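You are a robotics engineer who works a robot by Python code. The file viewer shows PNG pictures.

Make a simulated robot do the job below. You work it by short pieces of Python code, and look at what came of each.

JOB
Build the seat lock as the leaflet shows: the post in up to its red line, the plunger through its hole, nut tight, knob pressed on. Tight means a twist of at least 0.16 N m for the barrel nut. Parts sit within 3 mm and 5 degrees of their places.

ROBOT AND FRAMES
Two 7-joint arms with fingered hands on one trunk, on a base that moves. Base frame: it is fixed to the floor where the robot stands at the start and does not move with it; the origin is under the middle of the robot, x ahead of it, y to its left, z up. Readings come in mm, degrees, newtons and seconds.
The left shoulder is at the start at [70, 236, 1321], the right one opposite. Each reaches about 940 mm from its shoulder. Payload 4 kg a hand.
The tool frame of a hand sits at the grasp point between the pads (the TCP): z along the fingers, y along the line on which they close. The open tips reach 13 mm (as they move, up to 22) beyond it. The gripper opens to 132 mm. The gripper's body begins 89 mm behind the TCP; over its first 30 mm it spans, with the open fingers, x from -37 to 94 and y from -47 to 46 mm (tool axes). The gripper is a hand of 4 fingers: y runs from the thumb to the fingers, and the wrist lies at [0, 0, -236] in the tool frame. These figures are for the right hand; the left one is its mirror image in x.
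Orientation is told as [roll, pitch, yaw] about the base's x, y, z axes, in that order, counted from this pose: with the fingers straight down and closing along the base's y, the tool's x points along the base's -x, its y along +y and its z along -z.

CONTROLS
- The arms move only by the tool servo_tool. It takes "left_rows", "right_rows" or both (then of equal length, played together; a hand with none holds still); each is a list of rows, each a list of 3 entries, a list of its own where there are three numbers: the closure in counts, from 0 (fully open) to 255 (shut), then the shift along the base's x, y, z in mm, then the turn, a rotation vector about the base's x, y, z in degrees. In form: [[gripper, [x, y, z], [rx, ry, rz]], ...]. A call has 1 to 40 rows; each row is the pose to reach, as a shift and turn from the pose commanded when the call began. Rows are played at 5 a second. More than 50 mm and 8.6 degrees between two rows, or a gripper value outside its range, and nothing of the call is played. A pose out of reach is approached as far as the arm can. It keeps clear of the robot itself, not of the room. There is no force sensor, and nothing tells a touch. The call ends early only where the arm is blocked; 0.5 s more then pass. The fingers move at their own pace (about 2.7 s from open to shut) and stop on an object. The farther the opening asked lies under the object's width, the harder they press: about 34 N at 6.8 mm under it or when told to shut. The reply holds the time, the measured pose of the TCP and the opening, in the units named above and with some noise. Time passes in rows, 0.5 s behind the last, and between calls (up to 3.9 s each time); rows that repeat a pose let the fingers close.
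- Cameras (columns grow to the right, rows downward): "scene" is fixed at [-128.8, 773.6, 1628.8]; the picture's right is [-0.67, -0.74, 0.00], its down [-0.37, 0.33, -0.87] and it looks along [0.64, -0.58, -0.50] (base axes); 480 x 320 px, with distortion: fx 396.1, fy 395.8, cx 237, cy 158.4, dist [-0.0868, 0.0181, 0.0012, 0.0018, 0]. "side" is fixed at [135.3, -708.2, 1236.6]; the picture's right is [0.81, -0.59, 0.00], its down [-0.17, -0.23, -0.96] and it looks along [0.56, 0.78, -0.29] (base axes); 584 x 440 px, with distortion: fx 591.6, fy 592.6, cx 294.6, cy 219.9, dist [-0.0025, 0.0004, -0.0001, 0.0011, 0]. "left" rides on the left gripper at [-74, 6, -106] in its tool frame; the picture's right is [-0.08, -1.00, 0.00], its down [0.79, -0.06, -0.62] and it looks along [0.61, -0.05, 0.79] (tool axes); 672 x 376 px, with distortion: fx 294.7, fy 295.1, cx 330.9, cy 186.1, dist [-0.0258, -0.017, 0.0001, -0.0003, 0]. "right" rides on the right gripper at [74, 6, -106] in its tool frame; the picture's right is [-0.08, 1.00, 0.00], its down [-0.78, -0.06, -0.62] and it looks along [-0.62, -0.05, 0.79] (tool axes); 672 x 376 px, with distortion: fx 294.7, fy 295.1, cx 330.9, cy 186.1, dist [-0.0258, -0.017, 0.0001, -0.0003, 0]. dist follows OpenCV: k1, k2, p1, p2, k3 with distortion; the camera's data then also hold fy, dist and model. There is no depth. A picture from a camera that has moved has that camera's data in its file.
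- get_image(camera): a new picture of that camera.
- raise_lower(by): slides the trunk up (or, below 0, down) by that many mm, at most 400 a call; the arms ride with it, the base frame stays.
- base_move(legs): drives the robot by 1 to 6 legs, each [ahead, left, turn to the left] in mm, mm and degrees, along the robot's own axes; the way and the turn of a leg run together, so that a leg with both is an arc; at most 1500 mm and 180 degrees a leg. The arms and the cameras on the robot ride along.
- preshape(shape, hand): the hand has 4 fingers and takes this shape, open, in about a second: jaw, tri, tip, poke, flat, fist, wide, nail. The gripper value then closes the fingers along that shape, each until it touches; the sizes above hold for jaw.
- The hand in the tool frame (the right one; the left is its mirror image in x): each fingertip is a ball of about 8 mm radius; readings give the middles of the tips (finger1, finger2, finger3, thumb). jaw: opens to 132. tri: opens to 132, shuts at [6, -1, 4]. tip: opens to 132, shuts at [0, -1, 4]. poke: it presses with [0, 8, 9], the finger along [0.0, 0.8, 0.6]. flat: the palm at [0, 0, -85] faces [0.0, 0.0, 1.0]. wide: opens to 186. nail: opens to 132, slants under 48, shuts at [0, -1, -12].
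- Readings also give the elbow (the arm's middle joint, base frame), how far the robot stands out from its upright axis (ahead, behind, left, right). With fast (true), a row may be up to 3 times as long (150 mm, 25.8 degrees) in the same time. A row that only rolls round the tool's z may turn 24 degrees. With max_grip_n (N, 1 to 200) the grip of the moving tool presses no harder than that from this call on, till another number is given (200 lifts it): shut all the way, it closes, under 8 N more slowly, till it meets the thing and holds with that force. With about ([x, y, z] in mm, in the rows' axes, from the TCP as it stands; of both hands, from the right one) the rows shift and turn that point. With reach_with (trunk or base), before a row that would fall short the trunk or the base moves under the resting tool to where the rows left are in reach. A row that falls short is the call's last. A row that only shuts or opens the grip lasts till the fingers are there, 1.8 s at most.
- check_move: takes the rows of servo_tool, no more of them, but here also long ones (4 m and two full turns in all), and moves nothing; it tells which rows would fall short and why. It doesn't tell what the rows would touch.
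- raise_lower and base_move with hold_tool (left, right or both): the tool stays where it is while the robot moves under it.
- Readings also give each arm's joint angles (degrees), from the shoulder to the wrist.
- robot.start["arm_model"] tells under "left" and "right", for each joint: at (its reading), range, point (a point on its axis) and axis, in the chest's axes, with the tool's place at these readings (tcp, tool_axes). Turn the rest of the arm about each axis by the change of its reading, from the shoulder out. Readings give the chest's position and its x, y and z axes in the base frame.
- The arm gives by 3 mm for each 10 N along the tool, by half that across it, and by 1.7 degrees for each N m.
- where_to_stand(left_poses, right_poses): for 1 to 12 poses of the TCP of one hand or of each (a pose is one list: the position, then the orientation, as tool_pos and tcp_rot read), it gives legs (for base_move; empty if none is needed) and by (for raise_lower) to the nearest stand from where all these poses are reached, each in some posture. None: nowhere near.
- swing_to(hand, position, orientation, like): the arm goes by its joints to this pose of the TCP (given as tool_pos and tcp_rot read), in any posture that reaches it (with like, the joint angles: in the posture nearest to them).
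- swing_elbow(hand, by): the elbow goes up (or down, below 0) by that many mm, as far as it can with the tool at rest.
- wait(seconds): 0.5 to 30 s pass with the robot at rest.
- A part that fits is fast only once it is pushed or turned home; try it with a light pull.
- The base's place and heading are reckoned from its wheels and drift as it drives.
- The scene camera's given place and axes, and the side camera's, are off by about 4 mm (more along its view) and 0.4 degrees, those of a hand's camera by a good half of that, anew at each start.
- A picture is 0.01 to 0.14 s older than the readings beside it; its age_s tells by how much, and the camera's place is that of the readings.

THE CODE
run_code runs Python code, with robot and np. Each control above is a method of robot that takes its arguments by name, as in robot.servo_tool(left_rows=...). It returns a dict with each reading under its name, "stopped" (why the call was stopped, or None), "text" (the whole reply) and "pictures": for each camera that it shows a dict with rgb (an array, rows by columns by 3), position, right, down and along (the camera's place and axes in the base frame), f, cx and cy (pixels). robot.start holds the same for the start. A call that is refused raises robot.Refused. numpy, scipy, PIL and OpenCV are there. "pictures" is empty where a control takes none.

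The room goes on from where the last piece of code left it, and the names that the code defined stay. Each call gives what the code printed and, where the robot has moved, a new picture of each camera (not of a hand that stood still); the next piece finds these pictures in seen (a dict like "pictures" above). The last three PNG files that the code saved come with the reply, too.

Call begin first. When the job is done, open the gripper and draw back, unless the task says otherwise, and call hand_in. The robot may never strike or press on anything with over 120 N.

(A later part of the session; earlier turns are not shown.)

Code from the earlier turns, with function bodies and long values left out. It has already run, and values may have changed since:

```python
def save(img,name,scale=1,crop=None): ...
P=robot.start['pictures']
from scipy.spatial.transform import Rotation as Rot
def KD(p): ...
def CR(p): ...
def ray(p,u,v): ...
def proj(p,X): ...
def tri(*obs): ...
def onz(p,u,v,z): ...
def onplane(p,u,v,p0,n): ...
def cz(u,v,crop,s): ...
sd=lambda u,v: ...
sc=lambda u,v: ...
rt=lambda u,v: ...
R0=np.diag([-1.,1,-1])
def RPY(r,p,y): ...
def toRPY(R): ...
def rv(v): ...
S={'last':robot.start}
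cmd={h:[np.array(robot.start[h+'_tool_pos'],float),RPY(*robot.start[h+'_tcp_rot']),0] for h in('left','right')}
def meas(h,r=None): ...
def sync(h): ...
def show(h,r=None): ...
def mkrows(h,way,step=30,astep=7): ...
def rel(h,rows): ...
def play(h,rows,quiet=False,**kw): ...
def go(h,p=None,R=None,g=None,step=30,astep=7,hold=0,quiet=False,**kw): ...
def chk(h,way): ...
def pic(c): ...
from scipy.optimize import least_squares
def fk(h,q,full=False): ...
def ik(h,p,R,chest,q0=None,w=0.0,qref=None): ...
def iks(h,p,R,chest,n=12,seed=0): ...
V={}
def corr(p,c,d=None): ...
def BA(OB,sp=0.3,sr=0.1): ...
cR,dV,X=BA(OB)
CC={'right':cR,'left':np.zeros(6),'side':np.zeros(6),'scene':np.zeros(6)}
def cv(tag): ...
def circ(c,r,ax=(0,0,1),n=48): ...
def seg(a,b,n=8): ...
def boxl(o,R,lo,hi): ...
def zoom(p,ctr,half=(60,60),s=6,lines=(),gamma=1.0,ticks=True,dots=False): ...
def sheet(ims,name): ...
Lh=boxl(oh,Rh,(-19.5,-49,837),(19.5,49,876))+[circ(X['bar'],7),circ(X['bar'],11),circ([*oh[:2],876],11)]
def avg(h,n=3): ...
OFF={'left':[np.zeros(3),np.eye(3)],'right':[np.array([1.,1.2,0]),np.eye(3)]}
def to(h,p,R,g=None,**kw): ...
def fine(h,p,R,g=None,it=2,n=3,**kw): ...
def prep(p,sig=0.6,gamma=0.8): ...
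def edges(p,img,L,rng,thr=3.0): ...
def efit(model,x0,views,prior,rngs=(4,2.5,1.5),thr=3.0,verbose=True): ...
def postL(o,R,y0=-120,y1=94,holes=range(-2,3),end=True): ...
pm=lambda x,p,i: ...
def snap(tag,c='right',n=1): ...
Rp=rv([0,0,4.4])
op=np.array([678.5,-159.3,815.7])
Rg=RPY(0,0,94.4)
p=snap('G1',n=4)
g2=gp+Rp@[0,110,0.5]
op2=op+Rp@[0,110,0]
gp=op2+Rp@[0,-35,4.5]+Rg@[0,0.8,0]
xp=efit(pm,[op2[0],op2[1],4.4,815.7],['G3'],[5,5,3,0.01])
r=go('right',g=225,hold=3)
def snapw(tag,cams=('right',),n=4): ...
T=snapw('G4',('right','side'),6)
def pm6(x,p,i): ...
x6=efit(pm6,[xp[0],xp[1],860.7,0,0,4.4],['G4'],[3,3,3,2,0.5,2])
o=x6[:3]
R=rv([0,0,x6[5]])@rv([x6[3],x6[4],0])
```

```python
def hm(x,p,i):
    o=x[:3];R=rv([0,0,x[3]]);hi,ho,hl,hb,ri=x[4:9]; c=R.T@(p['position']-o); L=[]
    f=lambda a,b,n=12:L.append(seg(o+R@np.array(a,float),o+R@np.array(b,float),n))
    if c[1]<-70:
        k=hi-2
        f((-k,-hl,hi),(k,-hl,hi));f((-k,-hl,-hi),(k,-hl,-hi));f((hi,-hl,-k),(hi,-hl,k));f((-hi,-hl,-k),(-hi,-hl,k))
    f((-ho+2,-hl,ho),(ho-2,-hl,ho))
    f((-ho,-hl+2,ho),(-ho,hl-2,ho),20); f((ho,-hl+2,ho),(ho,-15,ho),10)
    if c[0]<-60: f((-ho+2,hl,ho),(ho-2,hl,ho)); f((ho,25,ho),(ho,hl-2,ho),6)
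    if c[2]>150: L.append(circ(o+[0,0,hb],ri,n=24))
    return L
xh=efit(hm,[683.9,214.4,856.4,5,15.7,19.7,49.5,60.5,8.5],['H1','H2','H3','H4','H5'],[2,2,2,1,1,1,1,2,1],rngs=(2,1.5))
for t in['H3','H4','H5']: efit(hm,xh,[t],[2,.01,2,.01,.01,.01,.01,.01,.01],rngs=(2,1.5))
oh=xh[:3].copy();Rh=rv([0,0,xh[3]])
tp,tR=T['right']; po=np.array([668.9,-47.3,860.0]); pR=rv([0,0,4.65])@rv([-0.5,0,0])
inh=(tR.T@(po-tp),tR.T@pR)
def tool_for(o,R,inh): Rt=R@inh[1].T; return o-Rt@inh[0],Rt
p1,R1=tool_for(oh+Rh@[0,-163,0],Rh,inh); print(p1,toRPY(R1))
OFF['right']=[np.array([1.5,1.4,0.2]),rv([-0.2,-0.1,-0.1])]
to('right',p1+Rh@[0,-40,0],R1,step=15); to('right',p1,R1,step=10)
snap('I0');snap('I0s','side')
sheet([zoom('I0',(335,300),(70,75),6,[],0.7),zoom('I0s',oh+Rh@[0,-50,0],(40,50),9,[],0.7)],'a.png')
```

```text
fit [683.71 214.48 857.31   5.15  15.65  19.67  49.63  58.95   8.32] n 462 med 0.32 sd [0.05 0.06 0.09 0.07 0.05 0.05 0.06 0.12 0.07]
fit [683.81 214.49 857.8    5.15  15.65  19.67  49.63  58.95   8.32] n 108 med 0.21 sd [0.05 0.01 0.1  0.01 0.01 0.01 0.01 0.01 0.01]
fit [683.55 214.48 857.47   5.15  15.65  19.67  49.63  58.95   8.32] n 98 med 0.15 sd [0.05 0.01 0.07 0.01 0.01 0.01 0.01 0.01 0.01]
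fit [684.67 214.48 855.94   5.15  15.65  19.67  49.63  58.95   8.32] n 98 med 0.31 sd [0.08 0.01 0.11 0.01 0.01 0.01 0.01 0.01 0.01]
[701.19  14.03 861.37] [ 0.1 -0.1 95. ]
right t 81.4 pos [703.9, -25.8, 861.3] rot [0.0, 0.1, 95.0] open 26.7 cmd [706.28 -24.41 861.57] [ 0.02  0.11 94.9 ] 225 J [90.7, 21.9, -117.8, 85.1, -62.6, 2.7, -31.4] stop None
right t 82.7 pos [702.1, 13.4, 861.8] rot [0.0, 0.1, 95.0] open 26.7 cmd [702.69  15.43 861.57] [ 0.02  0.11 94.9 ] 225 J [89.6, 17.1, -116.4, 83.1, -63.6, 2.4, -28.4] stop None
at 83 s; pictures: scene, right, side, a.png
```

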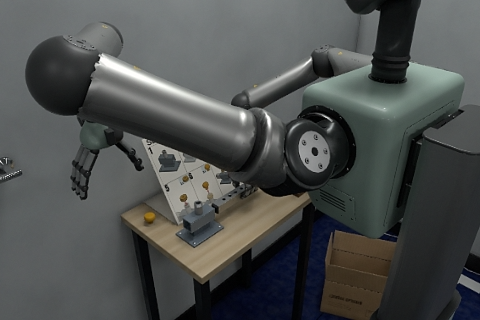

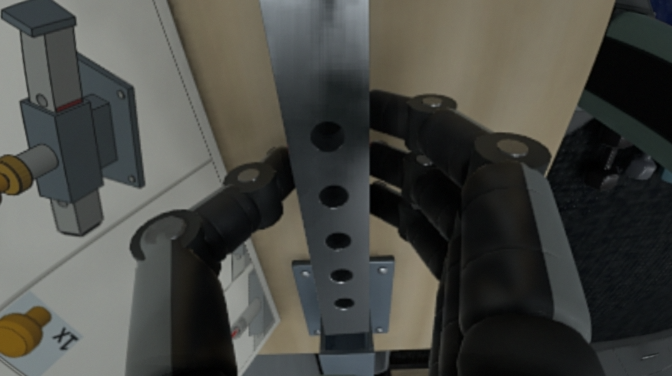

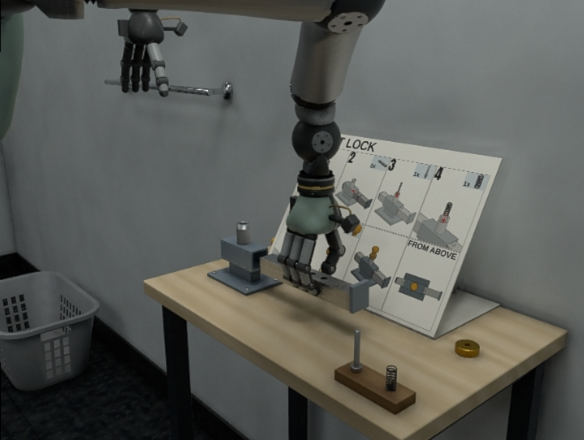

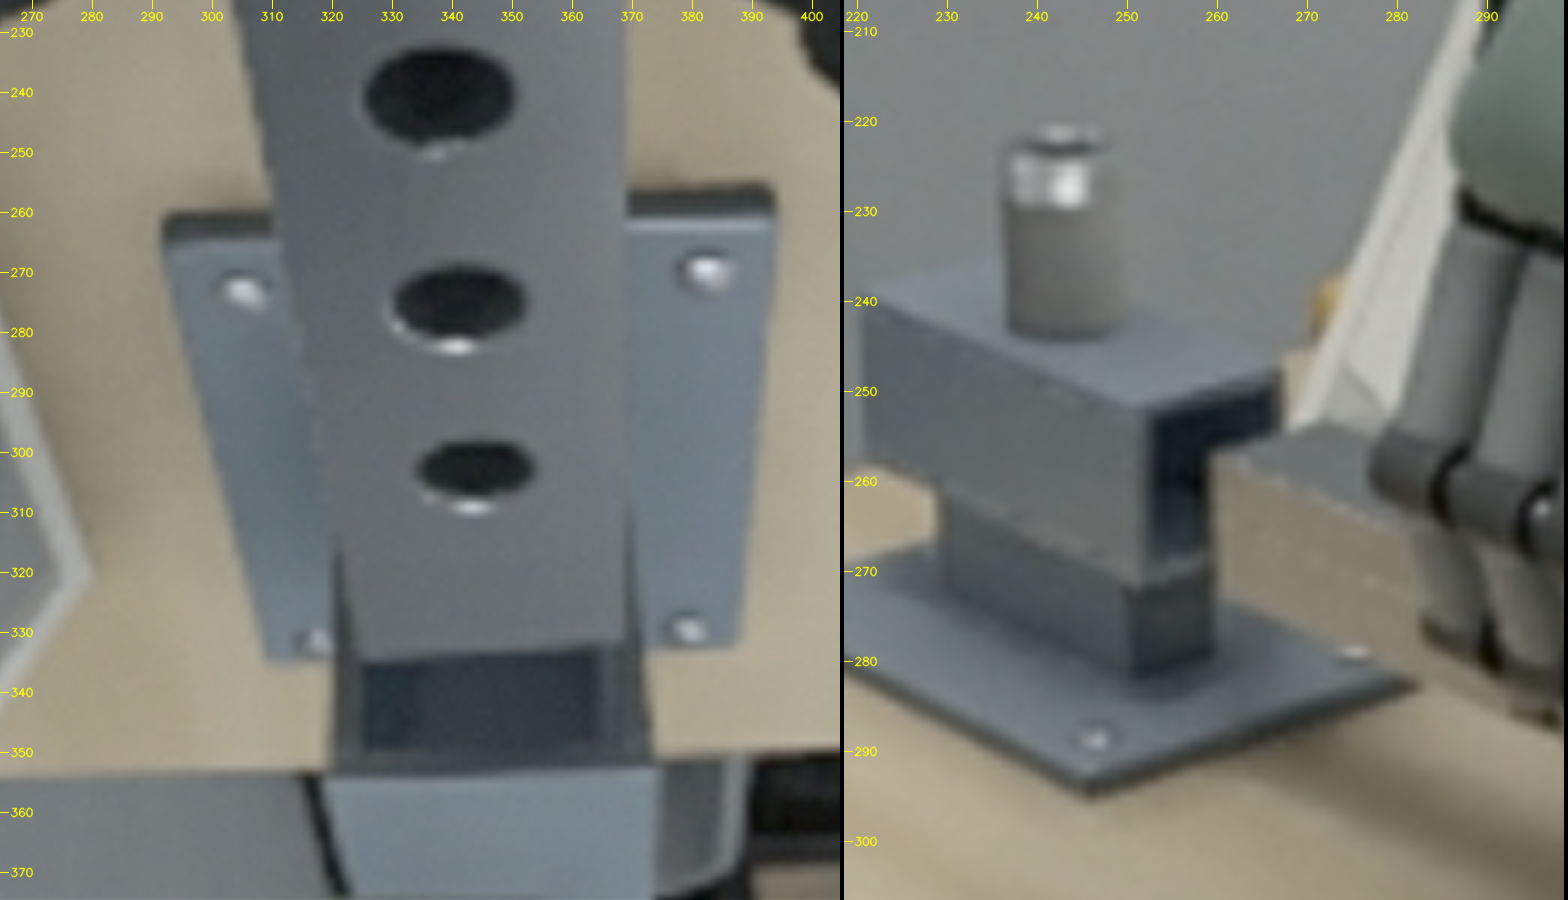

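```python
def baseL(o,R,z=-49.7,a=42.5,b=62.5): return boxl(o,R,(-a,-b,z-6.5),(a,b,z))
def hm2(x,p,i):
    o=x[:3];R=Rh;hi,ho,hl=xh[4:7];L=[]
    f=lambda a,b,n=12:L.append(seg(o+R@np.array(a,float),o+R@np.array(b,float),n))
    k=hi-2
    f((-k,-hl,hi),(k,-hl,hi));f((-ho+2,-hl,ho),(ho-2,-hl,ho))
    for s in(-1,1): f((s*ho,-hl+2,ho),(s*ho,0,ho)); f((s*hi,-hl,0),(s*hi,-hl,k),6); f((s*ho,-hl,0),(s*ho,-hl,k),6)
    return L
a=efit(hm2,oh,['I0'],[2,.5,2],rngs=(2,1.5))
pe=oh+Rh@[0,-163,0]
b=efit(pm6,[*pe,0,0,5.15],['I0'],[3,3,3,1,0.5,2]); Rb=rv([0,0,b[5]])@rv([b[3],b[4],0])
print('nose rel to sleeve',Rh.T@(b[:3]+Rb@[0,96,0]-a),'h3',Rh.T@(b[:3]-a))
# side camera calibration
sobs={'nut':sd(1012,643),'pl':sd(682,604),'bar':sd(339,276),'h5':sd(698,610),'h4':sd(657,591),'h3':sd(617,572),'h2':sd(580,554),'h1':sd(544,537),'sNR':(0,246.3,289),'sFR':(0,275.2,279.3),'tNR':(0,251.2,251.3),'tFR':(0,267.2,247),'tNL':(0,220.7,240),'lBR':sd(913,622)}
def fs(c): 
    q=corr(P['side'],c); return np.r_[np.concatenate([(proj(q,X[k])-np.array(o[1:]))/0.4 for k,o in sobs.items()]),c[:3]/6,c[3:]/0.5]
s=least_squares(fs,np.zeros(6),loss='soft_l1');CC['side']=s.x;print(s.x,(s.fun[:-6]*0.4).round(1))
Lh=boxl(oh,Rh,(-19.7,-49.6,-19.7),(19.7,49.6,19.7))
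sheet([zoom('I0',(335,300),(70,75),6,hm2(a,0,0)+pm6(b,0,0),0.7,dots=True),zoom('I0s',oh+Rh@[0,-50,0],(40,50),9,Lh+[(l,1) for l in boxl(b[:3],Rb,(-15,-129,-15),(15,96,15))],0.7)],'a.png')
```

```text
fit [684.14 216.46 858.26] n 47 med 0.17 sd [0.08 0.86 0.35]
fit [697.82  50.04 855.79  -0.91  -0.19   5.13] n 163 med 0.32 sd [0.13 0.18 0.16 0.08 0.56 0.04]
nose rel to sleeve [ -1.27 -70.99  -4.  ] h3 [  -1.31 -166.98   -2.47]
[ 2.51 -3.    3.09  0.04 -0.16  0.31] [ 0.3 -0.1  0.1 -0.2  0.1  1.  -0.1  0.   0.   0.2  0.1 -0.  -0.2 -0.1  0.  -0.3  0.4 -0.5  0.3 -0.1 -0.9  0.8  0.1  0.3 -0.6 -1.1 -0.6  0.4]
at 83 s; pictures: a.png
```

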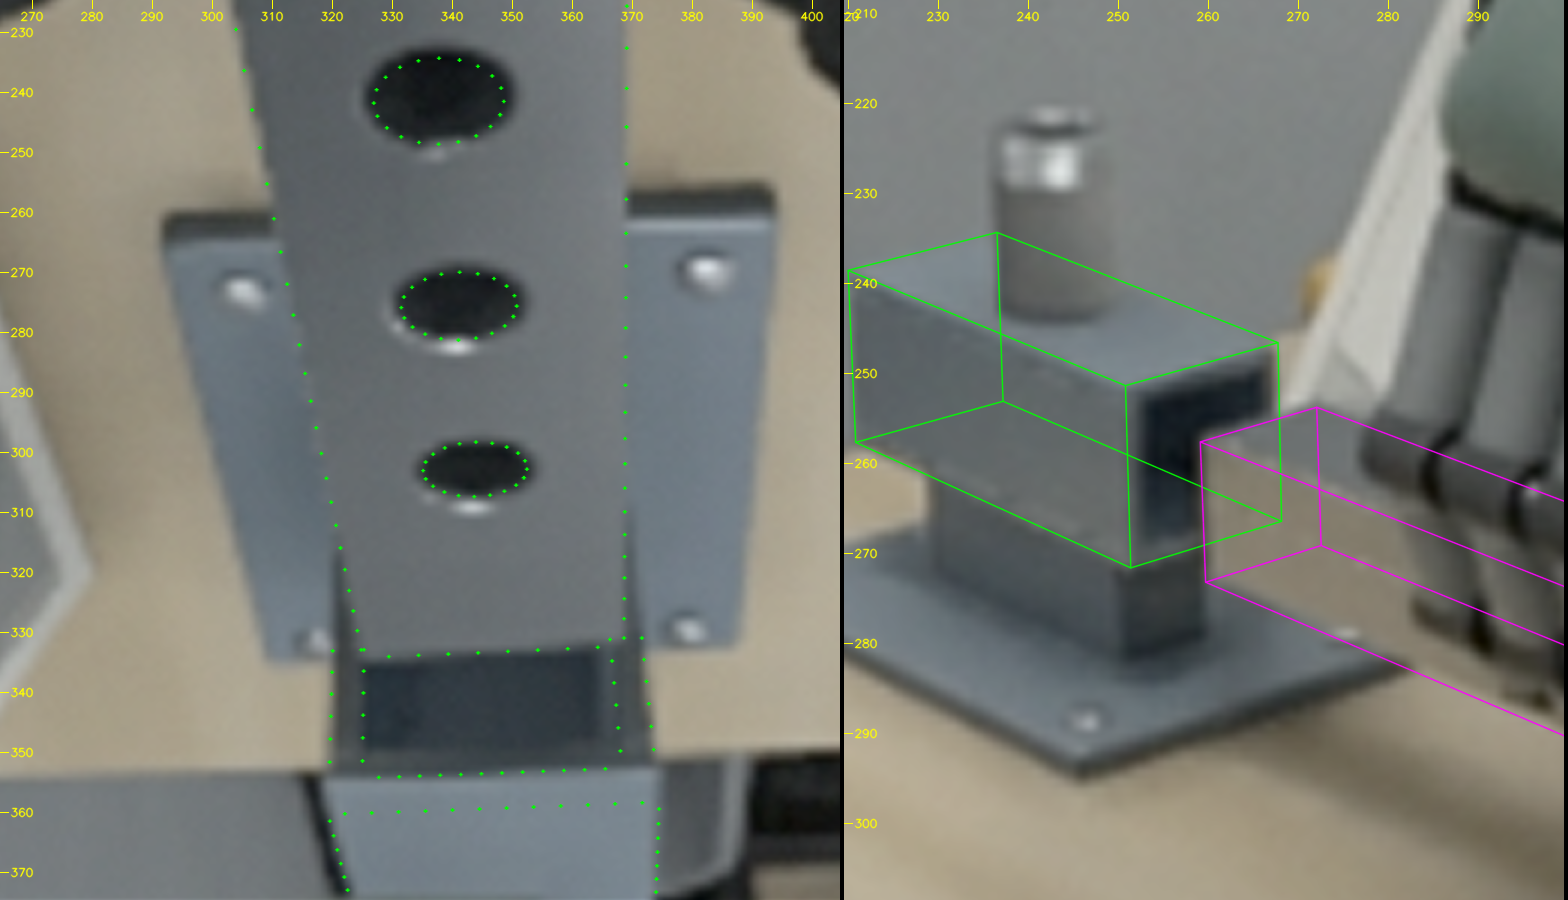

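```python
CAMT={'left':np.array([-74,6,-106.]),'right':np.array([74,6,-106.])}
def look(h,cam,az,pitch):
    yaw=az-180 if h=='left' else az
    R=rv([0,0,az])@rv([0,-(90-pitch),0])@rv([0,0,yaw-az])@R0
    return np.array(cam,float)-R@CAMT[h],R
pL,RL=look('left',(475,185,885),0,42); print(pL,toRPY(RL),RL[:,2])
ch=np.array(S['last']['chest position'])
for o in iks('left',pL,RL,ch): print('  ',o[0].round(0),round(o[1]),o[2].round(0))
pD,RD=look('left',(684-145,214+145,935),-45,42); print(pD)
for o in iks('left',pD,RD,ch): print('  ',o[0].round(0),round(o[1]),o[2].round(0))
chk('left',[((600,450,1080),RPY(0,0,90)),((560,330,1020),RPY(0,0,170)),(pL+[-40,0,80],RL),(pL,RL)])
```

```text
[603.29 191.   869.06] [  0.  48. 180.] [ 0.74  0.   -0.67]
   [ -15.    6.  -45.  121.   61.  -47. -114.] 23 [153. 360. 974.]
   [  56.   33. -102.  122.  -44.  -88.   55.] 22 [ 473.  511. 1139.]
   [  68.   30. -128.  123.   19.  -87.   13.] 19 [ 504.  502. 1184.]
[633.96 272.53 919.06]
   [ 12.  64. -40. 125. -31. -23. -28.] 19 [ 281.  652. 1154.]
   [ 56.  71. -94. 126. -13. -21. -20.] 18 [ 337.  668. 1236.]
left hand would fall short: row 5, 6 (row 5: the arm would meet the robot's body; short by 51.0 mm and 114.0 degrees; another posture of the arm reaches the last pose; with reach_with the robot looks for a place from which the rows are in reach)
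left fingertips at the last pose, as now bent (base frame): [[591.0, 116.0, 849.0], [607.0, 116.0, 866.0], [622.0, 116.0, 883.0], [606.0, 266.0, 867.0]]
at 83 s; pictures: scene, side
```

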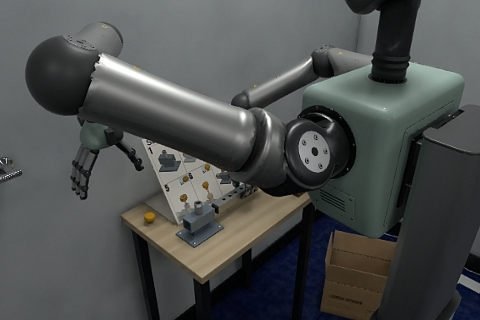

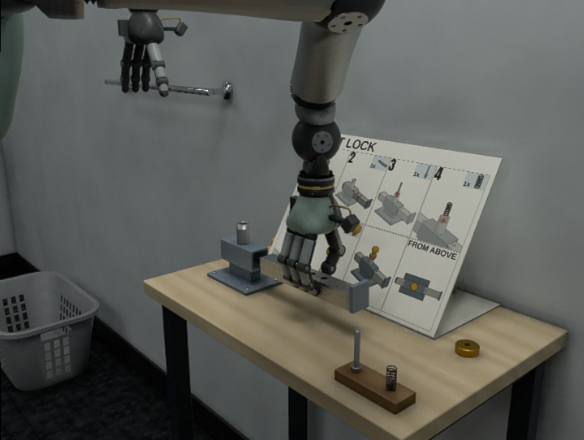

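```python
pD,RD=look('left',(684-170,214+125,900),-40,42); print(pD)
way=[((600,470,1080),RPY(0,0,70)),((580,400,1000),look('left',(0,0,0),-40,60)[1]),(pD+[-30,25,40],RD),(pD,RD)]
r=chk('left',way)
```

```text
[616.13 261.13 884.06]
every row is in reach
left fingertips at the last pose, as now bent (base frame): [[559.0, 211.0, 864.0], [571.0, 201.0, 881.0], [583.0, 191.0, 898.0], [667.0, 316.0, 882.0]]
at 83 s; pictures: scene, side
```

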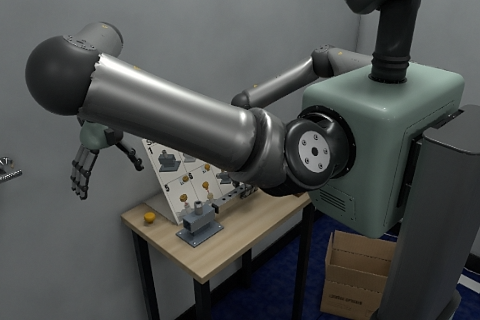

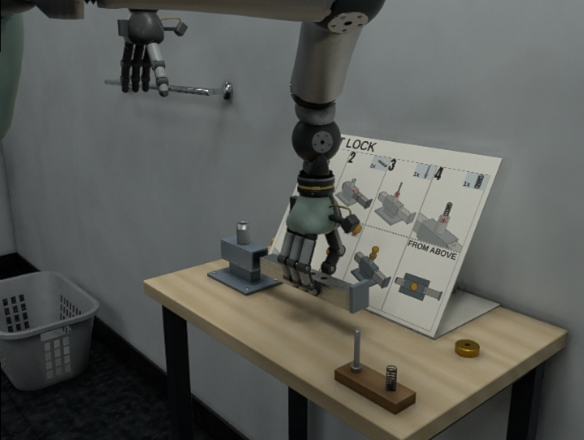

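```python
pD,RD=look('left',(684-195,214+130,910),-40,42); print(pD)
way=[((600,470,1080),RPY(0,0,70)),((570,400,1010),look('left',(0,0,0),-40,60)[1]),(pD+[-30,25,40],RD),(pD,RD)]
play('left',mkrows('left',way,step=25,astep=8))
snap('I1l','left');snap('I1')
sheet([zoom('I1l',oh+Rh@[0,-40,0],(110,80),6,Lh+[(l,1) for l in boxl(b[:3],Rb,(-15,-129,-15),(15,96,15))],0.7)],'a.png')
```

```text
[591.13 266.13 894.06]
left t 88.8 pos [590.9, 265.4, 893.9] rot [0.2, 48.0, 140.1] open 131.7 cmd [591.13 266.13 894.06] [  0.  48. 140.] 0 J [70.5, 69.4, -123.6, 130.8, 8.2, -30.1, -24.4] stop None
at 89 s; pictures: scene, left, side, a.png
```

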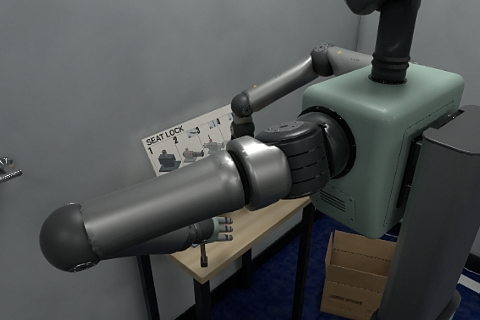

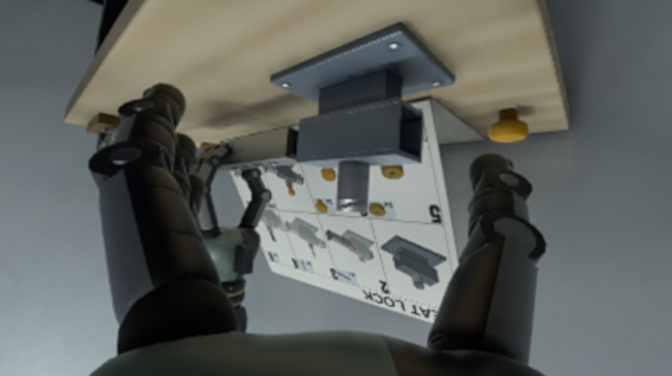

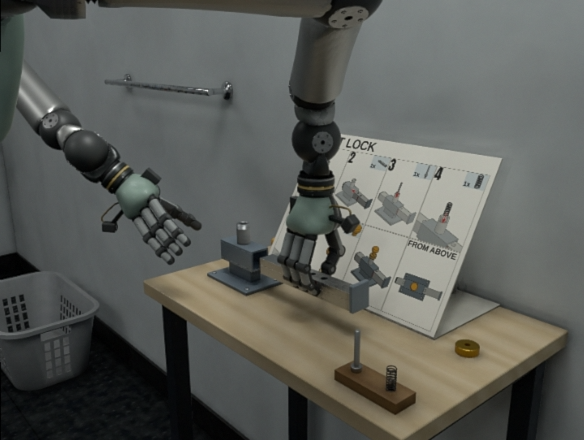

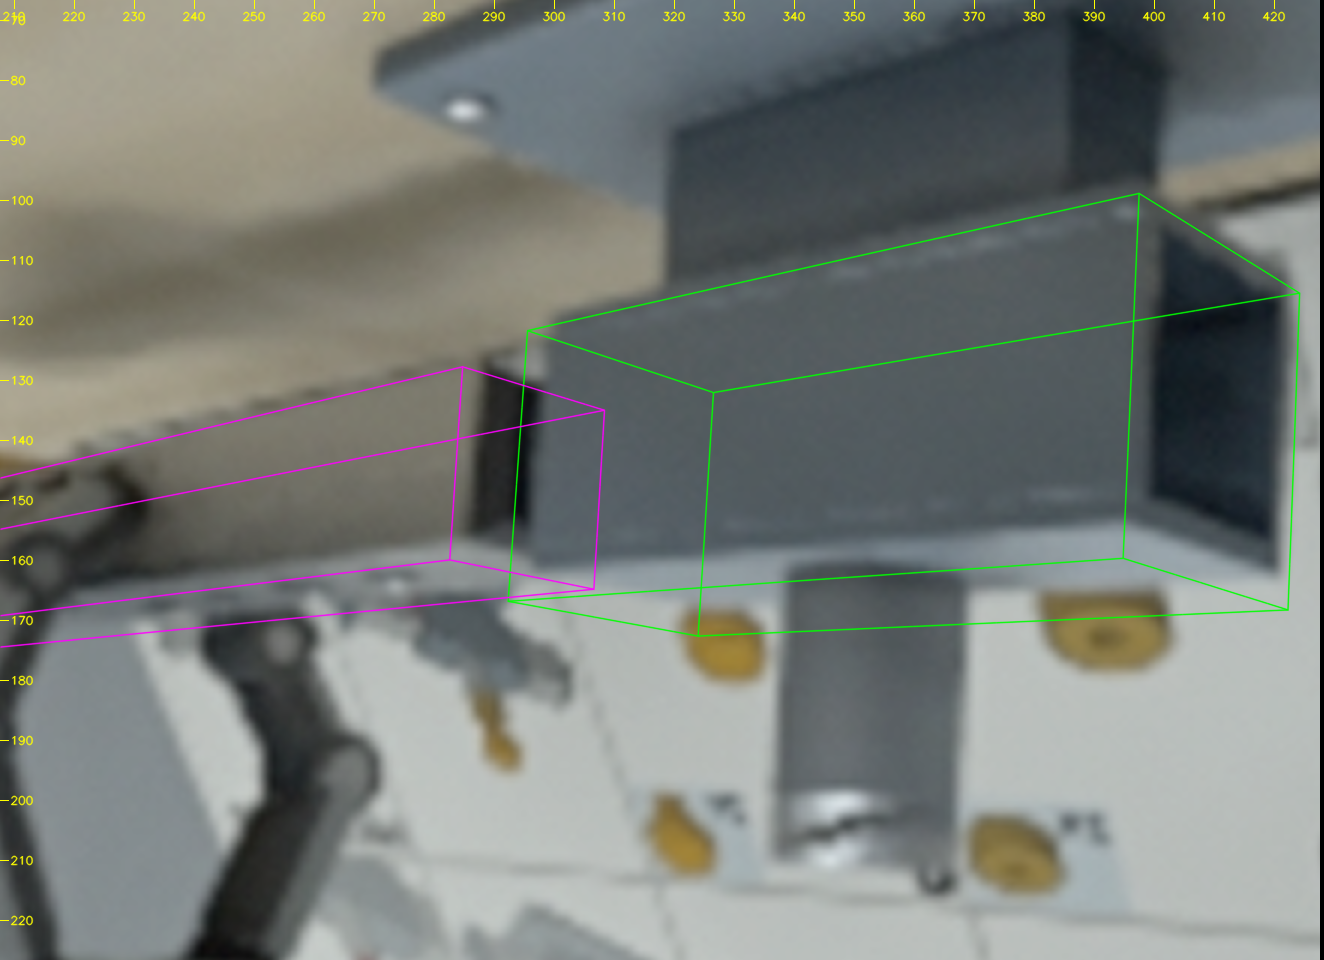

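```python
def Box(o,R,lo,hi,use=True): return dict(t='b',o=np.array(o,float),R=R,lo=np.array(lo,float),hi=np.array(hi,float),use=use)
def Cyl(o,R,r,z0,z1,use=True,rims=(1,1),ri=None): return dict(t='c',o=np.array(o,float),R=R,r=r,z0=z0,z1=z1,use=use,rims=rims,ri=ri)
def inside(s,Q,m=0.4):
    q=(Q-s['o'])@s['R']
    if s['t']=='b': return ((q>s['lo']+m)&(q<s['hi']-m)).all(-1)
    return (np.hypot(q[...,0],q[...,1])<s['r']-m)&(q[...,2]>s['z0']+m)&(q[...,2]<s['z1']-m)
def visible(Q,c,sol):
    d=c-Q; d/=np.linalg.norm(d,axis=1)[:,None]; t=np.arange(0.0,130,1.0); W=Q[:,None]+t[None,:,None]*d[:,None]
    return ~np.any([inside(s,W).any(1) for s in sol],0)
def sedges(s,c,ds=3,ns=None):
    o,R=s['o'],s['R']; L=[]
    if s['t']=='b':
        lo,hi=s['lo'],s['hi']
        for ax in range(3):
            i,j=[k for k in range(3) if k!=ax]
            for u in (lo[i],hi[i]):
                for w in (lo[j],hi[j]):
                    a=np.zeros(3);a[i]=u;a[j]=w;b=a.copy();a[ax]=lo[ax]+1.5;b[ax]=hi[ax]-1.5
                    L.append((o+R@a,o+R@b))
        return [('s',)+l for l in L]
    cl=R.T@(c-o); a0=np.arctan2(cl[1],cl[0]); da=np.arccos(s['r']/np.hypot(cl[0],cl[1]))
    for a in(a0-da,a0+da):
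        e=s['r']*np.array([np.cos(a),np.sin(a),0]); L.append(('s',o+R@(e+[0,0,s['z0']+1]),o+R@(e+[0,0,s['z1']-1])))
    for z,k in zip((s['z0'],s['z1']),s['rims']):
        if k: L.append(('c',o+R@[0,0,z],R,s['r']))
    if s['ri']: L.append(('c',o+R@[0,0,s['z1']],R,s['ri']))
    return L
def samp(e,n):
    if e[0]=='s': return seg(e[1],e[2],n)
    t=np.linspace(0,2*np.pi,n,endpoint=False); return e[1]+e[3]*(np.outer(np.cos(t),e[2][:,0])+np.outer(np.sin(t),e[2][:,1]))
def alledges(sol,extra,c): return [e for s in sol if s['use'] for e in sedges(s,c)]+list(extra)
def counts(E,ds): return [max(4,int(np.linalg.norm(e[1]-e[2])/ds)) if e[0]=='s' else max(12,int(2*np.pi*e[3]/ds*1.5)) for e in E]
def handmask(p):
    return None
def sfit(model,x0,prior,views,camf=None,rngs=(4,2.5,1.5),thr=3.0,ds=2.5,masks=None,verbose=True):
    ps=[cv(v) for v in views]; imgs=[prep(p) for p in ps]; x=np.array(x0,float);x0=x.copy();prior=np.array(prior,float)
    cam=(lambda x,i:ps[i]) if camf is None else camf
    for rg in rngs:
        sol,ex=model(x); D=[]
        for i in range(len(ps)):
            p=cam(x,i); E=alledges(sol,ex,p['position']); N=counts(E,ds); ee=[];nn=[];oo=[]
            for e,n in zip(E,N):
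                L=samp(e,n); a,b,ok=edges(p,imgs[i],L,rg,thr); ok&=visible(L,p['position'],sol)
                if masks and masks.get(views[i]): ok&=masks[views[i]](a)
                ee.append(a);nn.append(b);oo.append(ok)
            D.append((N,np.vstack(ee),np.vstack(nn),np.concatenate(oo)))
        def pts(x,i,sol,ex):
            p=cam(x,i); return proj(p,np.vstack([samp(e,n) for e,n in zip(alledges(sol,ex,p['position']),D[i][0])])[D[i][3]])
        def f(x):
            sol,ex=model(x); r=[]
            for i in range(len(ps)):
                N,e,n,ok=D[i]
                if ok.sum()>1:
                    z=((pts(x,i,sol,ex)-e[ok])*n[ok]).sum(1)/0.4; r.append(np.sign(z)*np.sqrt(np.log1p(z*z))*0.6)
            return np.concatenate([(x-x0)/prior]+r)
        s=least_squares(f,x,x_scale=np.minimum(prior,1),max_nfev=25); x=s.x
    sd_=np.sqrt(np.diag(np.linalg.pinv(s.jac.T@s.jac)))
    if verbose: print('fit',x,'n',len(s.fun),'med',round(float(np.median(np.abs(s.fun))/0.6*0.4),2),'\n sd',sd_)
    return x
def wire(sol,ex,p,ds=1.5,col=0):
    if isinstance(p,str): p=cv(p)
    E=alledges(sol,ex,p['position']); Q=np.vstack([samp(e,n) for e,n in zip(E,counts(E,ds))]); return [(Q[visible(Q,p['position'],sol)],col)]
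HP=dict(hi=15.65,ho=19.7,hl=49.7,hb=59,ri=8.3,ro=12.5,a=43.5,b=63.5,zt=-50,th=6,ra=13,rb=36)
def housing(o,R,H):
    sol=[Box(o,R,(-H['ho'],-H['hl'],-H['ho']),(H['ho'],H['hl'],H['ho'])),Box(o,R,(-H['a'],-H['b'],H['zt']-H['th']),(H['a'],H['b'],H['zt'])),
         Box(o,R,(-H['ra'],-H['rb'],H['zt']-3),(H['ra'],H['rb'],-15)),Cyl(o,R,H['ro'],H['ho'],H['hb'],ri=H['ri'])]
    ex=[];hi=H['hi'];k=hi-1.5
    for sy in(-1,1):
        y=sy*(H['hl']+0.05)
        for s in(-1,1): ex+=[('s',o+R@[-k,y,s*hi],o+R@[k,y,s*hi]),('s',o+R@[s*hi,y,-k],o+R@[s*hi,y,k])]
    return sol,ex
sol,ex=housing(oh,Rh,HP)
sheet([zoom(t,oh-[0,0,10],(95,115),3,wire(sol,ex,t),0.7,dots=True) for t in('H1','H4')],'a.png')
sheet([zoom(t,oh-[0,0,10],(105,115),3,wire(sol,ex,t),0.7,dots=True) for t in('H3','I1l')],'b.png')
```

```text
at 89 s; pictures: a.png, b.png
```

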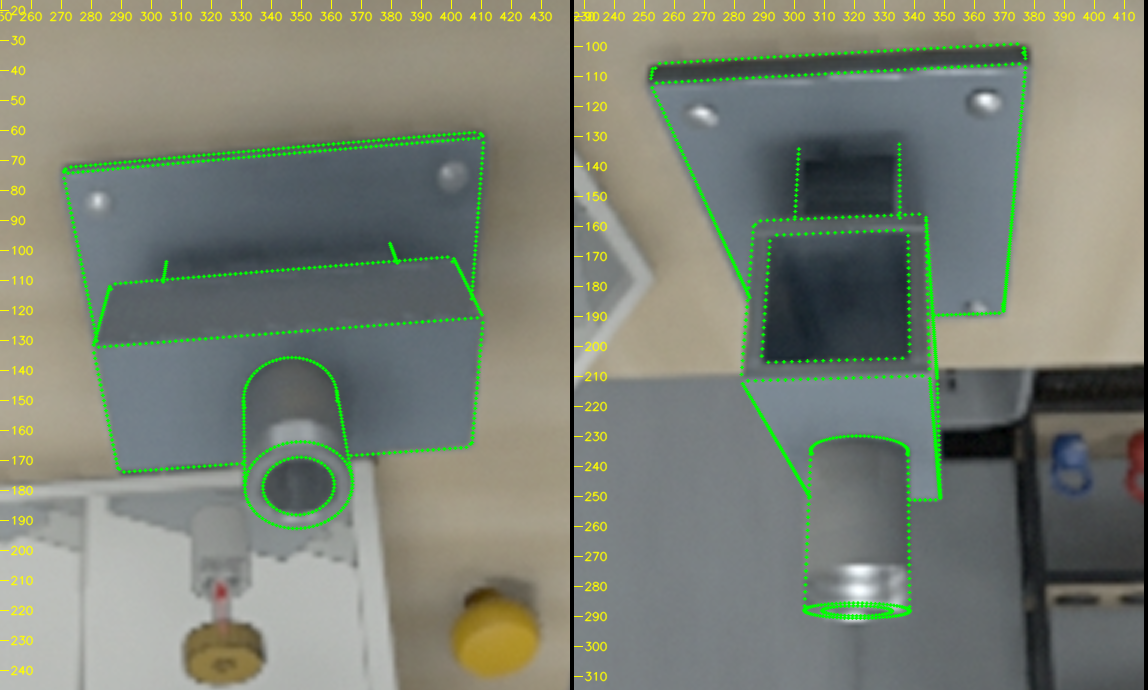

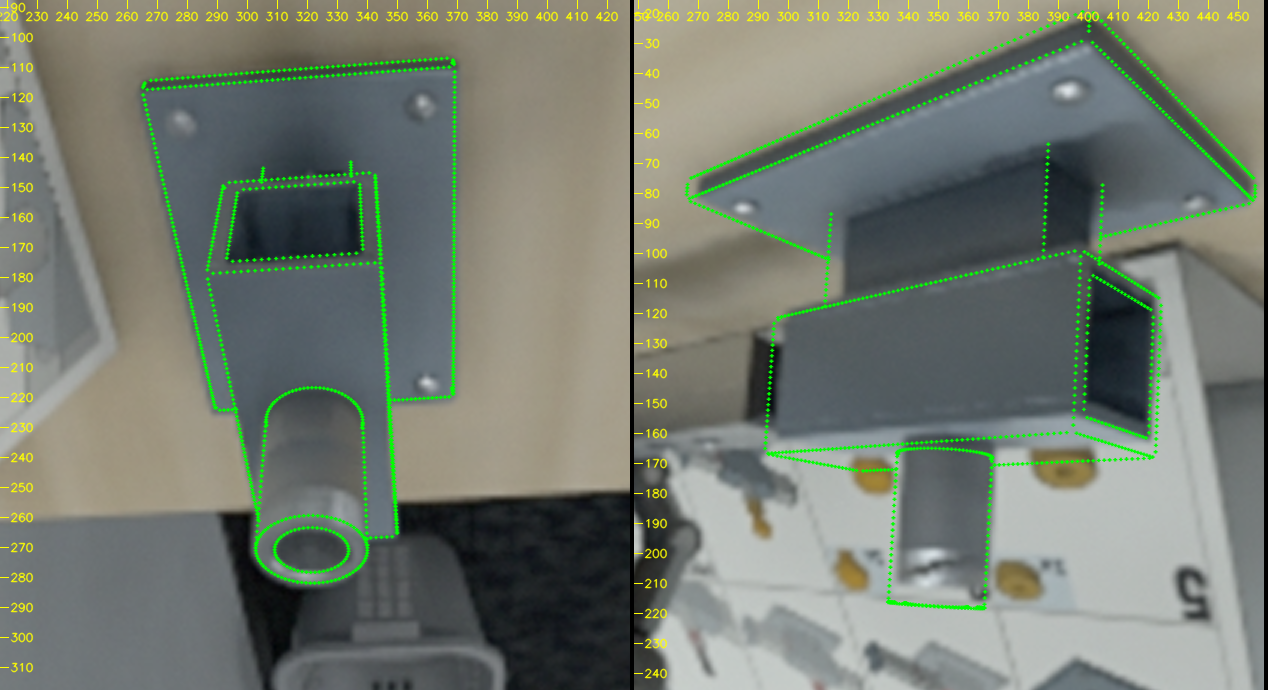

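```python
keys=['hi','ho','hl','hb','ri','ro','a','b','zt','ra','rb']
vs=['H1','H2','H3','H4','H5']
def mH(x): return housing(x[:3],rv([0,0,x[3]]),{**HP,**dict(zip(keys,x[4:15]))})
def camH(x,i): return corr(V[vs[i]],CC['right'],x[15+6*i:21+6*i])
x0=np.r_[oh,5.1,[HP[k] for k in keys],np.zeros(30)]; x0[13]=12; x0[14]=33
x=sfit(mH,x0,np.r_[2,2,2,1,np.ones(11)*1.5,np.tile([.6,.6,.6,.12,.12,.12],5)],vs,camH,rngs=(2.5,1.5),ds=4)
oh=x[:3].copy();Rh=rv([0,0,x[3]]);HP.update(dict(zip(keys,x[4:15])));print(HP)
def reg(tag,extra=lambda:([],[]),prior=(1,1,1,.15,.15,.15),rngs=(4,2.5,1.5),d0=None,**kw):
    dV.pop(tag,None); p=V[tag]; so,ex=housing(oh,Rh,HP); so2,ex2=extra()
    d=sfit(lambda x:(so+so2,ex+ex2),np.zeros(6) if d0 is None else d0,prior,[tag],lambda x,i:corr(p,CC[p['cam']],x),rngs=rngs,**kw); dV[tag]=d; return d
pt=np.array([[285,85],[393.5,46],[435.5,83.5],[296,161.3],[421,163]]);PX=[X['sNR'],X['sNL'],X['sNL']+X['sFR']-X['sNR'],oh+Rh@[-19.7,-49.7,19.7],oh+Rh@[19.7,49.7,19.7]]
s=least_squares(lambda d:np.r_[(proj(corr(V['I1l'],np.zeros(6),d),PX)-pt).ravel(),d[:3]/3,d[3:]/0.3],np.zeros(6));print(s.x,s.fun)
reg('I1l',prior=(3,3,3,.3,.3,.3),d0=s.x,rngs=(2.5,1.5))
sol,ex=housing(oh,Rh,HP)
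sheet([zoom('I1l',oh-[0,0,10],(130,115),4,wire(sol,ex,'I1l'),0.7,dots=True)],'b.png')
```

```text
fit [684.09 214.57 856.98   5.01  15.64  19.65  49.75  59.08   8.22  12.84  44.77  64.58 -49.07  11.51  33.3    0.26   0.14  -0.36   0.03   0.03  -0.
   0.28   0.41   0.22   0.1   -0.08   0.06  -0.74  -0.36  -0.23  -0.07   0.03  -0.01   0.69  -0.32  -0.22  -0.05  -0.02  -0.02  -0.51   0.13   0.62
   0.05   0.01   0.04] n 1526 med 0.21 
 sd [0.35 0.51 0.55 0.07 0.08 0.06 0.15 0.19 0.09 0.07 0.13 0.19 0.19 0.2  1.14 0.45 0.47 0.38 0.07 0.08 0.09 0.39 0.39 0.34 0.07 0.07 0.08 0.37 0.38
 0.35 0.08 0.06 0.08 0.37 0.38 0.4  0.09 0.06 0.08 0.39 0.43 0.4  0.08 0.06 0.08]
{'hi': np.float64(15.640235610701202), 'ho': np.float64(19.654210669325295), 'hl': np.float64(49.75236892011472), 'hb': np.float64(59.07928876305849), 'ri': np.float64(8.218891651656568), 'ro': np.float64(12.837986569952196), 'a': np.float64(44.77123053668218), 'b': np.float64(64.5801883597809), 'zt': np.float64(-49.070265543961966), 'th': 6, 'ra': np.float64(11.510200259043353), 'rb': np.float64(33.298778619524576)}
[-7.61  4.43  4.32 -0.05 -0.06 -0.01] [-0.34 -0.44 -0.03 -0.36  1.14 -0.41 -0.68  1.28 -0.27  0.38 -2.54  1.48  1.44 -0.15 -0.2  -0.02]
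fit [-8.39  3.98  5.85  0.08  0.21  0.1 ] n 582 med 0.27 
 sd [0.29 0.4  0.37 0.06 0.1  0.1 ]
at 89 s; pictures: b.png
```

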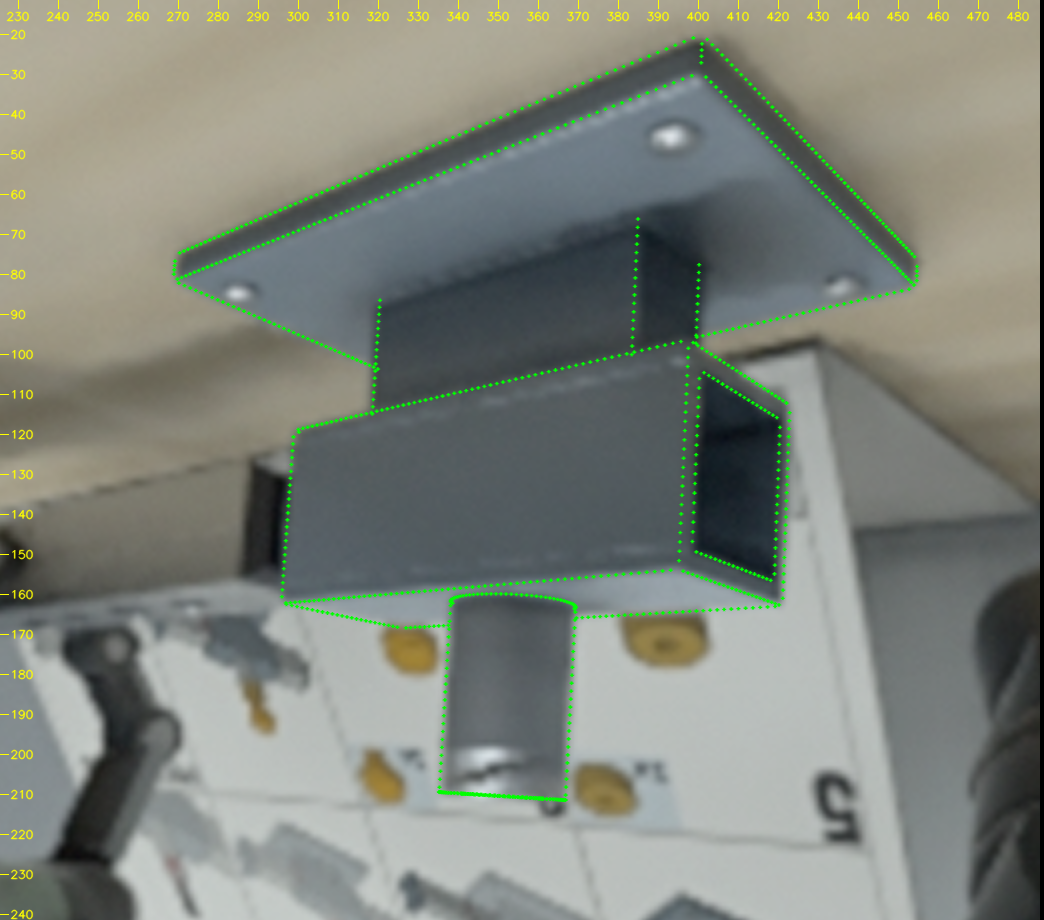

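```python
dL=dV['I1l'].copy()
def postS(o,R,use=True):
    return [Box(o,R,(-15,-129,-15),(15,96,15),use)],[('c',o+R@[0,28*k,15.05],R,5.9) for k in range(-2,3)]
def fitpost(tag,s0,rngs=(4,2.5,1.5)):
    def pose(x): return oh+Rh@x[:3],Rh@rv(x[3:6])
    def m(x):
        a,b=housing(oh,Rh,HP);c,d=postS(*pose(x)); return a+c,b+d
    def cam(x,i): return corr(V[tag],CC['right'],x[6:12]) if i==0 else corr(V[tag+'l'],CC['left'],dL)
    x=sfit(m,np.r_[s0,np.zeros(6)],[3,3,3,1,.5,1,1.5,1.5,1.5,.15,.15,.15],[tag,tag+'l'],cam,rngs=rngs,masks={tag+'l':lambda a:a[:,0]>235})
    dV[tag]=x[6:12];dV[tag+'l']=dL
    o,R=pose(x); print('nose',Rh.T@(o+R@[0,96,0]-oh),'h3',x[:3],'ang',x[3:6])
    so,ex=m(x)
    sheet([zoom(tag,(335,280),(70,95),4,wire(so,ex,tag),0.7,dots=True),zoom(tag+'l',oh+Rh@[0,-40,0],(90,70),5,wire(so,ex,tag+'l'),0.7,dots=True)],'a.png')
    return x
x=fitpost('I1',[-0.5,-163,0,-0.5,0,0])
```

```text
fit [  -0.67 -165.     -0.72   -1.     -0.83    0.26   -0.04   -0.14   -0.88    0.11   -0.02    0.05] n 1266 med 0.25 
 sd [0.2  0.22 0.12 0.09 0.29 0.08 0.34 0.29 0.27 0.07 0.08 0.07]
nose [ -1.09 -69.02  -2.39] h3 [  -0.67 -165.     -0.72] ang [-1.   -0.83  0.26]
at 89 s; pictures: a.png
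```

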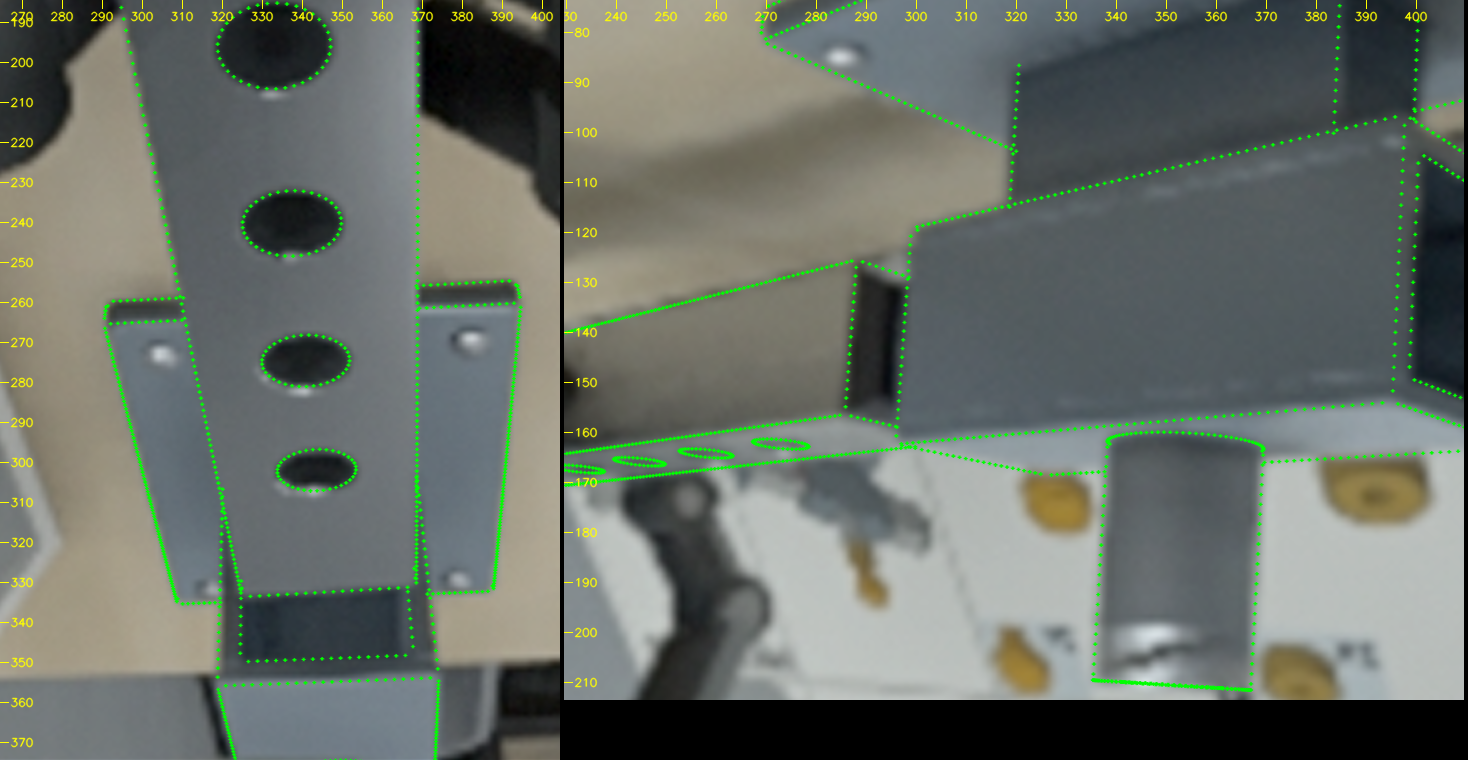

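```python
def nudge(h,d=(0,0,0),r=(0,0,0),about=None,**kw):
    p,R,_=cmd[h]; Q=rv(r); a=p if about is None else np.array(about,float)
    return go(h,a+Q@(p-a)+np.array(d,float),Q@R,**kw)
nudge('right',Rh@[0.7,10,0.7],Rh@[0.9,0.4,-0.2],about=oh+Rh@x[:3],step=5)
snap('I2');snap('I2l','left')
x=fitpost('I2',[0,-155,0,-0.1,-0.3,0])
```

```text
right t 89.7 pos [700.7, 24.3, 860.9] rot [0.5, -0.7, 94.4] open 26.7 cmd [702.44  25.36 861.71] [ 0.42 -0.79 94.7 ] 225 J [90.4, 15.7, -117.5, 82.4, -62.3, 4.5, -27.0] stop None
fit [   0.13 -155.13    0.95   -0.2    -0.62   -0.2     0.18    0.1     0.38   -0.01    0.02    0.12] n 1303 med 0.24 
 sd [0.19 0.25 0.12 0.09 0.29 0.08 0.33 0.31 0.26 0.07 0.07 0.07]
nose [  0.47 -59.13   0.61] h3 [   0.13 -155.13    0.95] ang [-0.2  -0.62 -0.2 ]
at 90 s; pictures: scene, right, side, a.png
```

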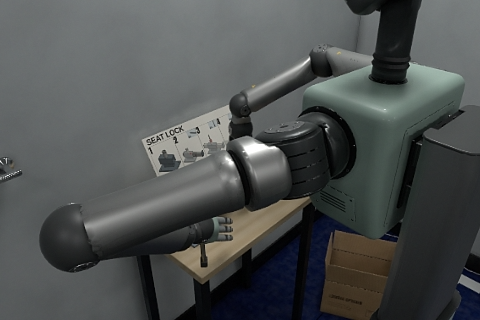

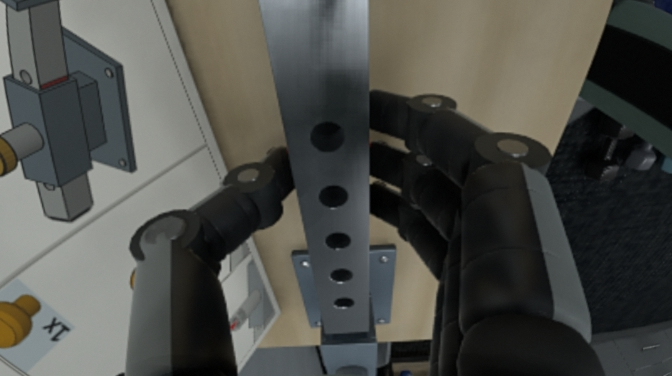

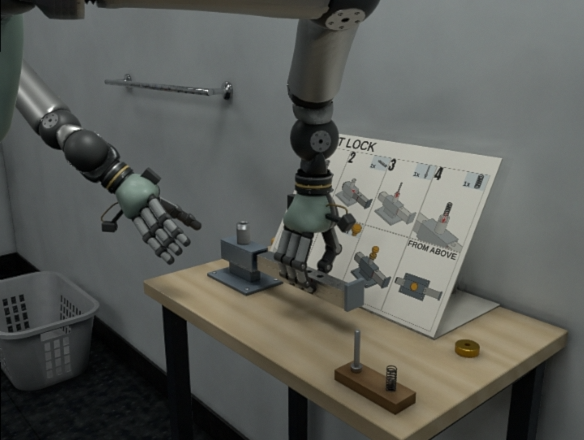

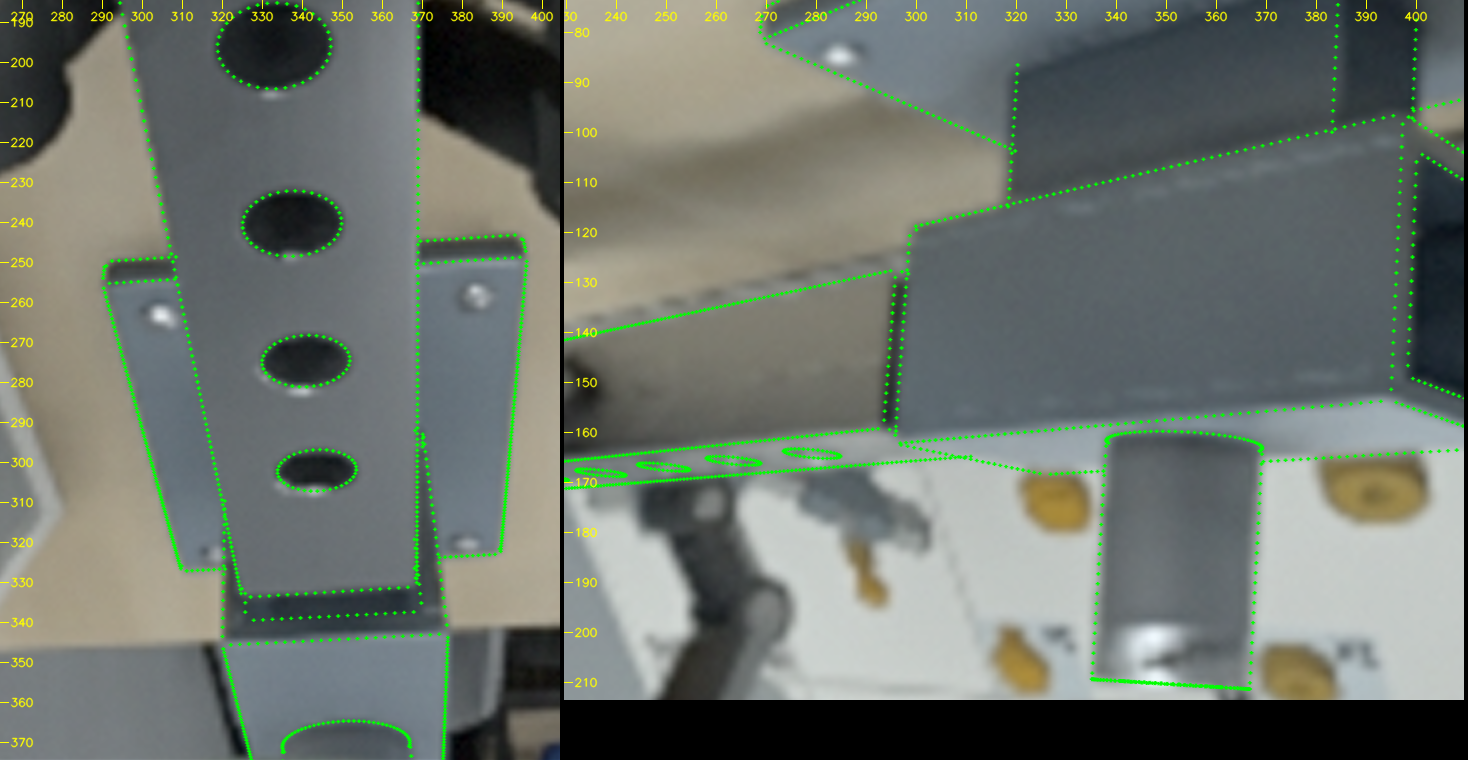

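```python
nudge('right',Rh@[-0.3,3,-0.4],step=3,quiet=True)
nudge('right',Rh@[0,27,0],step=3)
snap('I3');snap('I3l','left')
x=fitpost('I3',[0,-125,0.3,-0.1,-0.3,0])
```

```text
right t 92.9 pos [697.8, 53.1, 860.8] rot [0.5, -0.7, 94.5] open 26.2 cmd [699.51  55.22 861.31] [ 0.42 -0.79 94.7 ] 225 J [89.6, 11.9, -116.5, 80.3, -63.2, 4.6, -25.2] stop None
fit [   0.5  -125.53   -0.42   -0.37   -0.78   -0.02    0.88    0.1     0.95   -0.04    0.01    0.03] n 1274 med 0.25 
 sd [0.16 0.22 0.08 0.09 0.29 0.08 0.28 0.28 0.24 0.07 0.06 0.07]
nose [  0.53 -29.53  -1.03] h3 [   0.5  -125.53   -0.42] ang [-0.37 -0.78 -0.02]
at 93 s; pictures: scene, right, side, a.png
```

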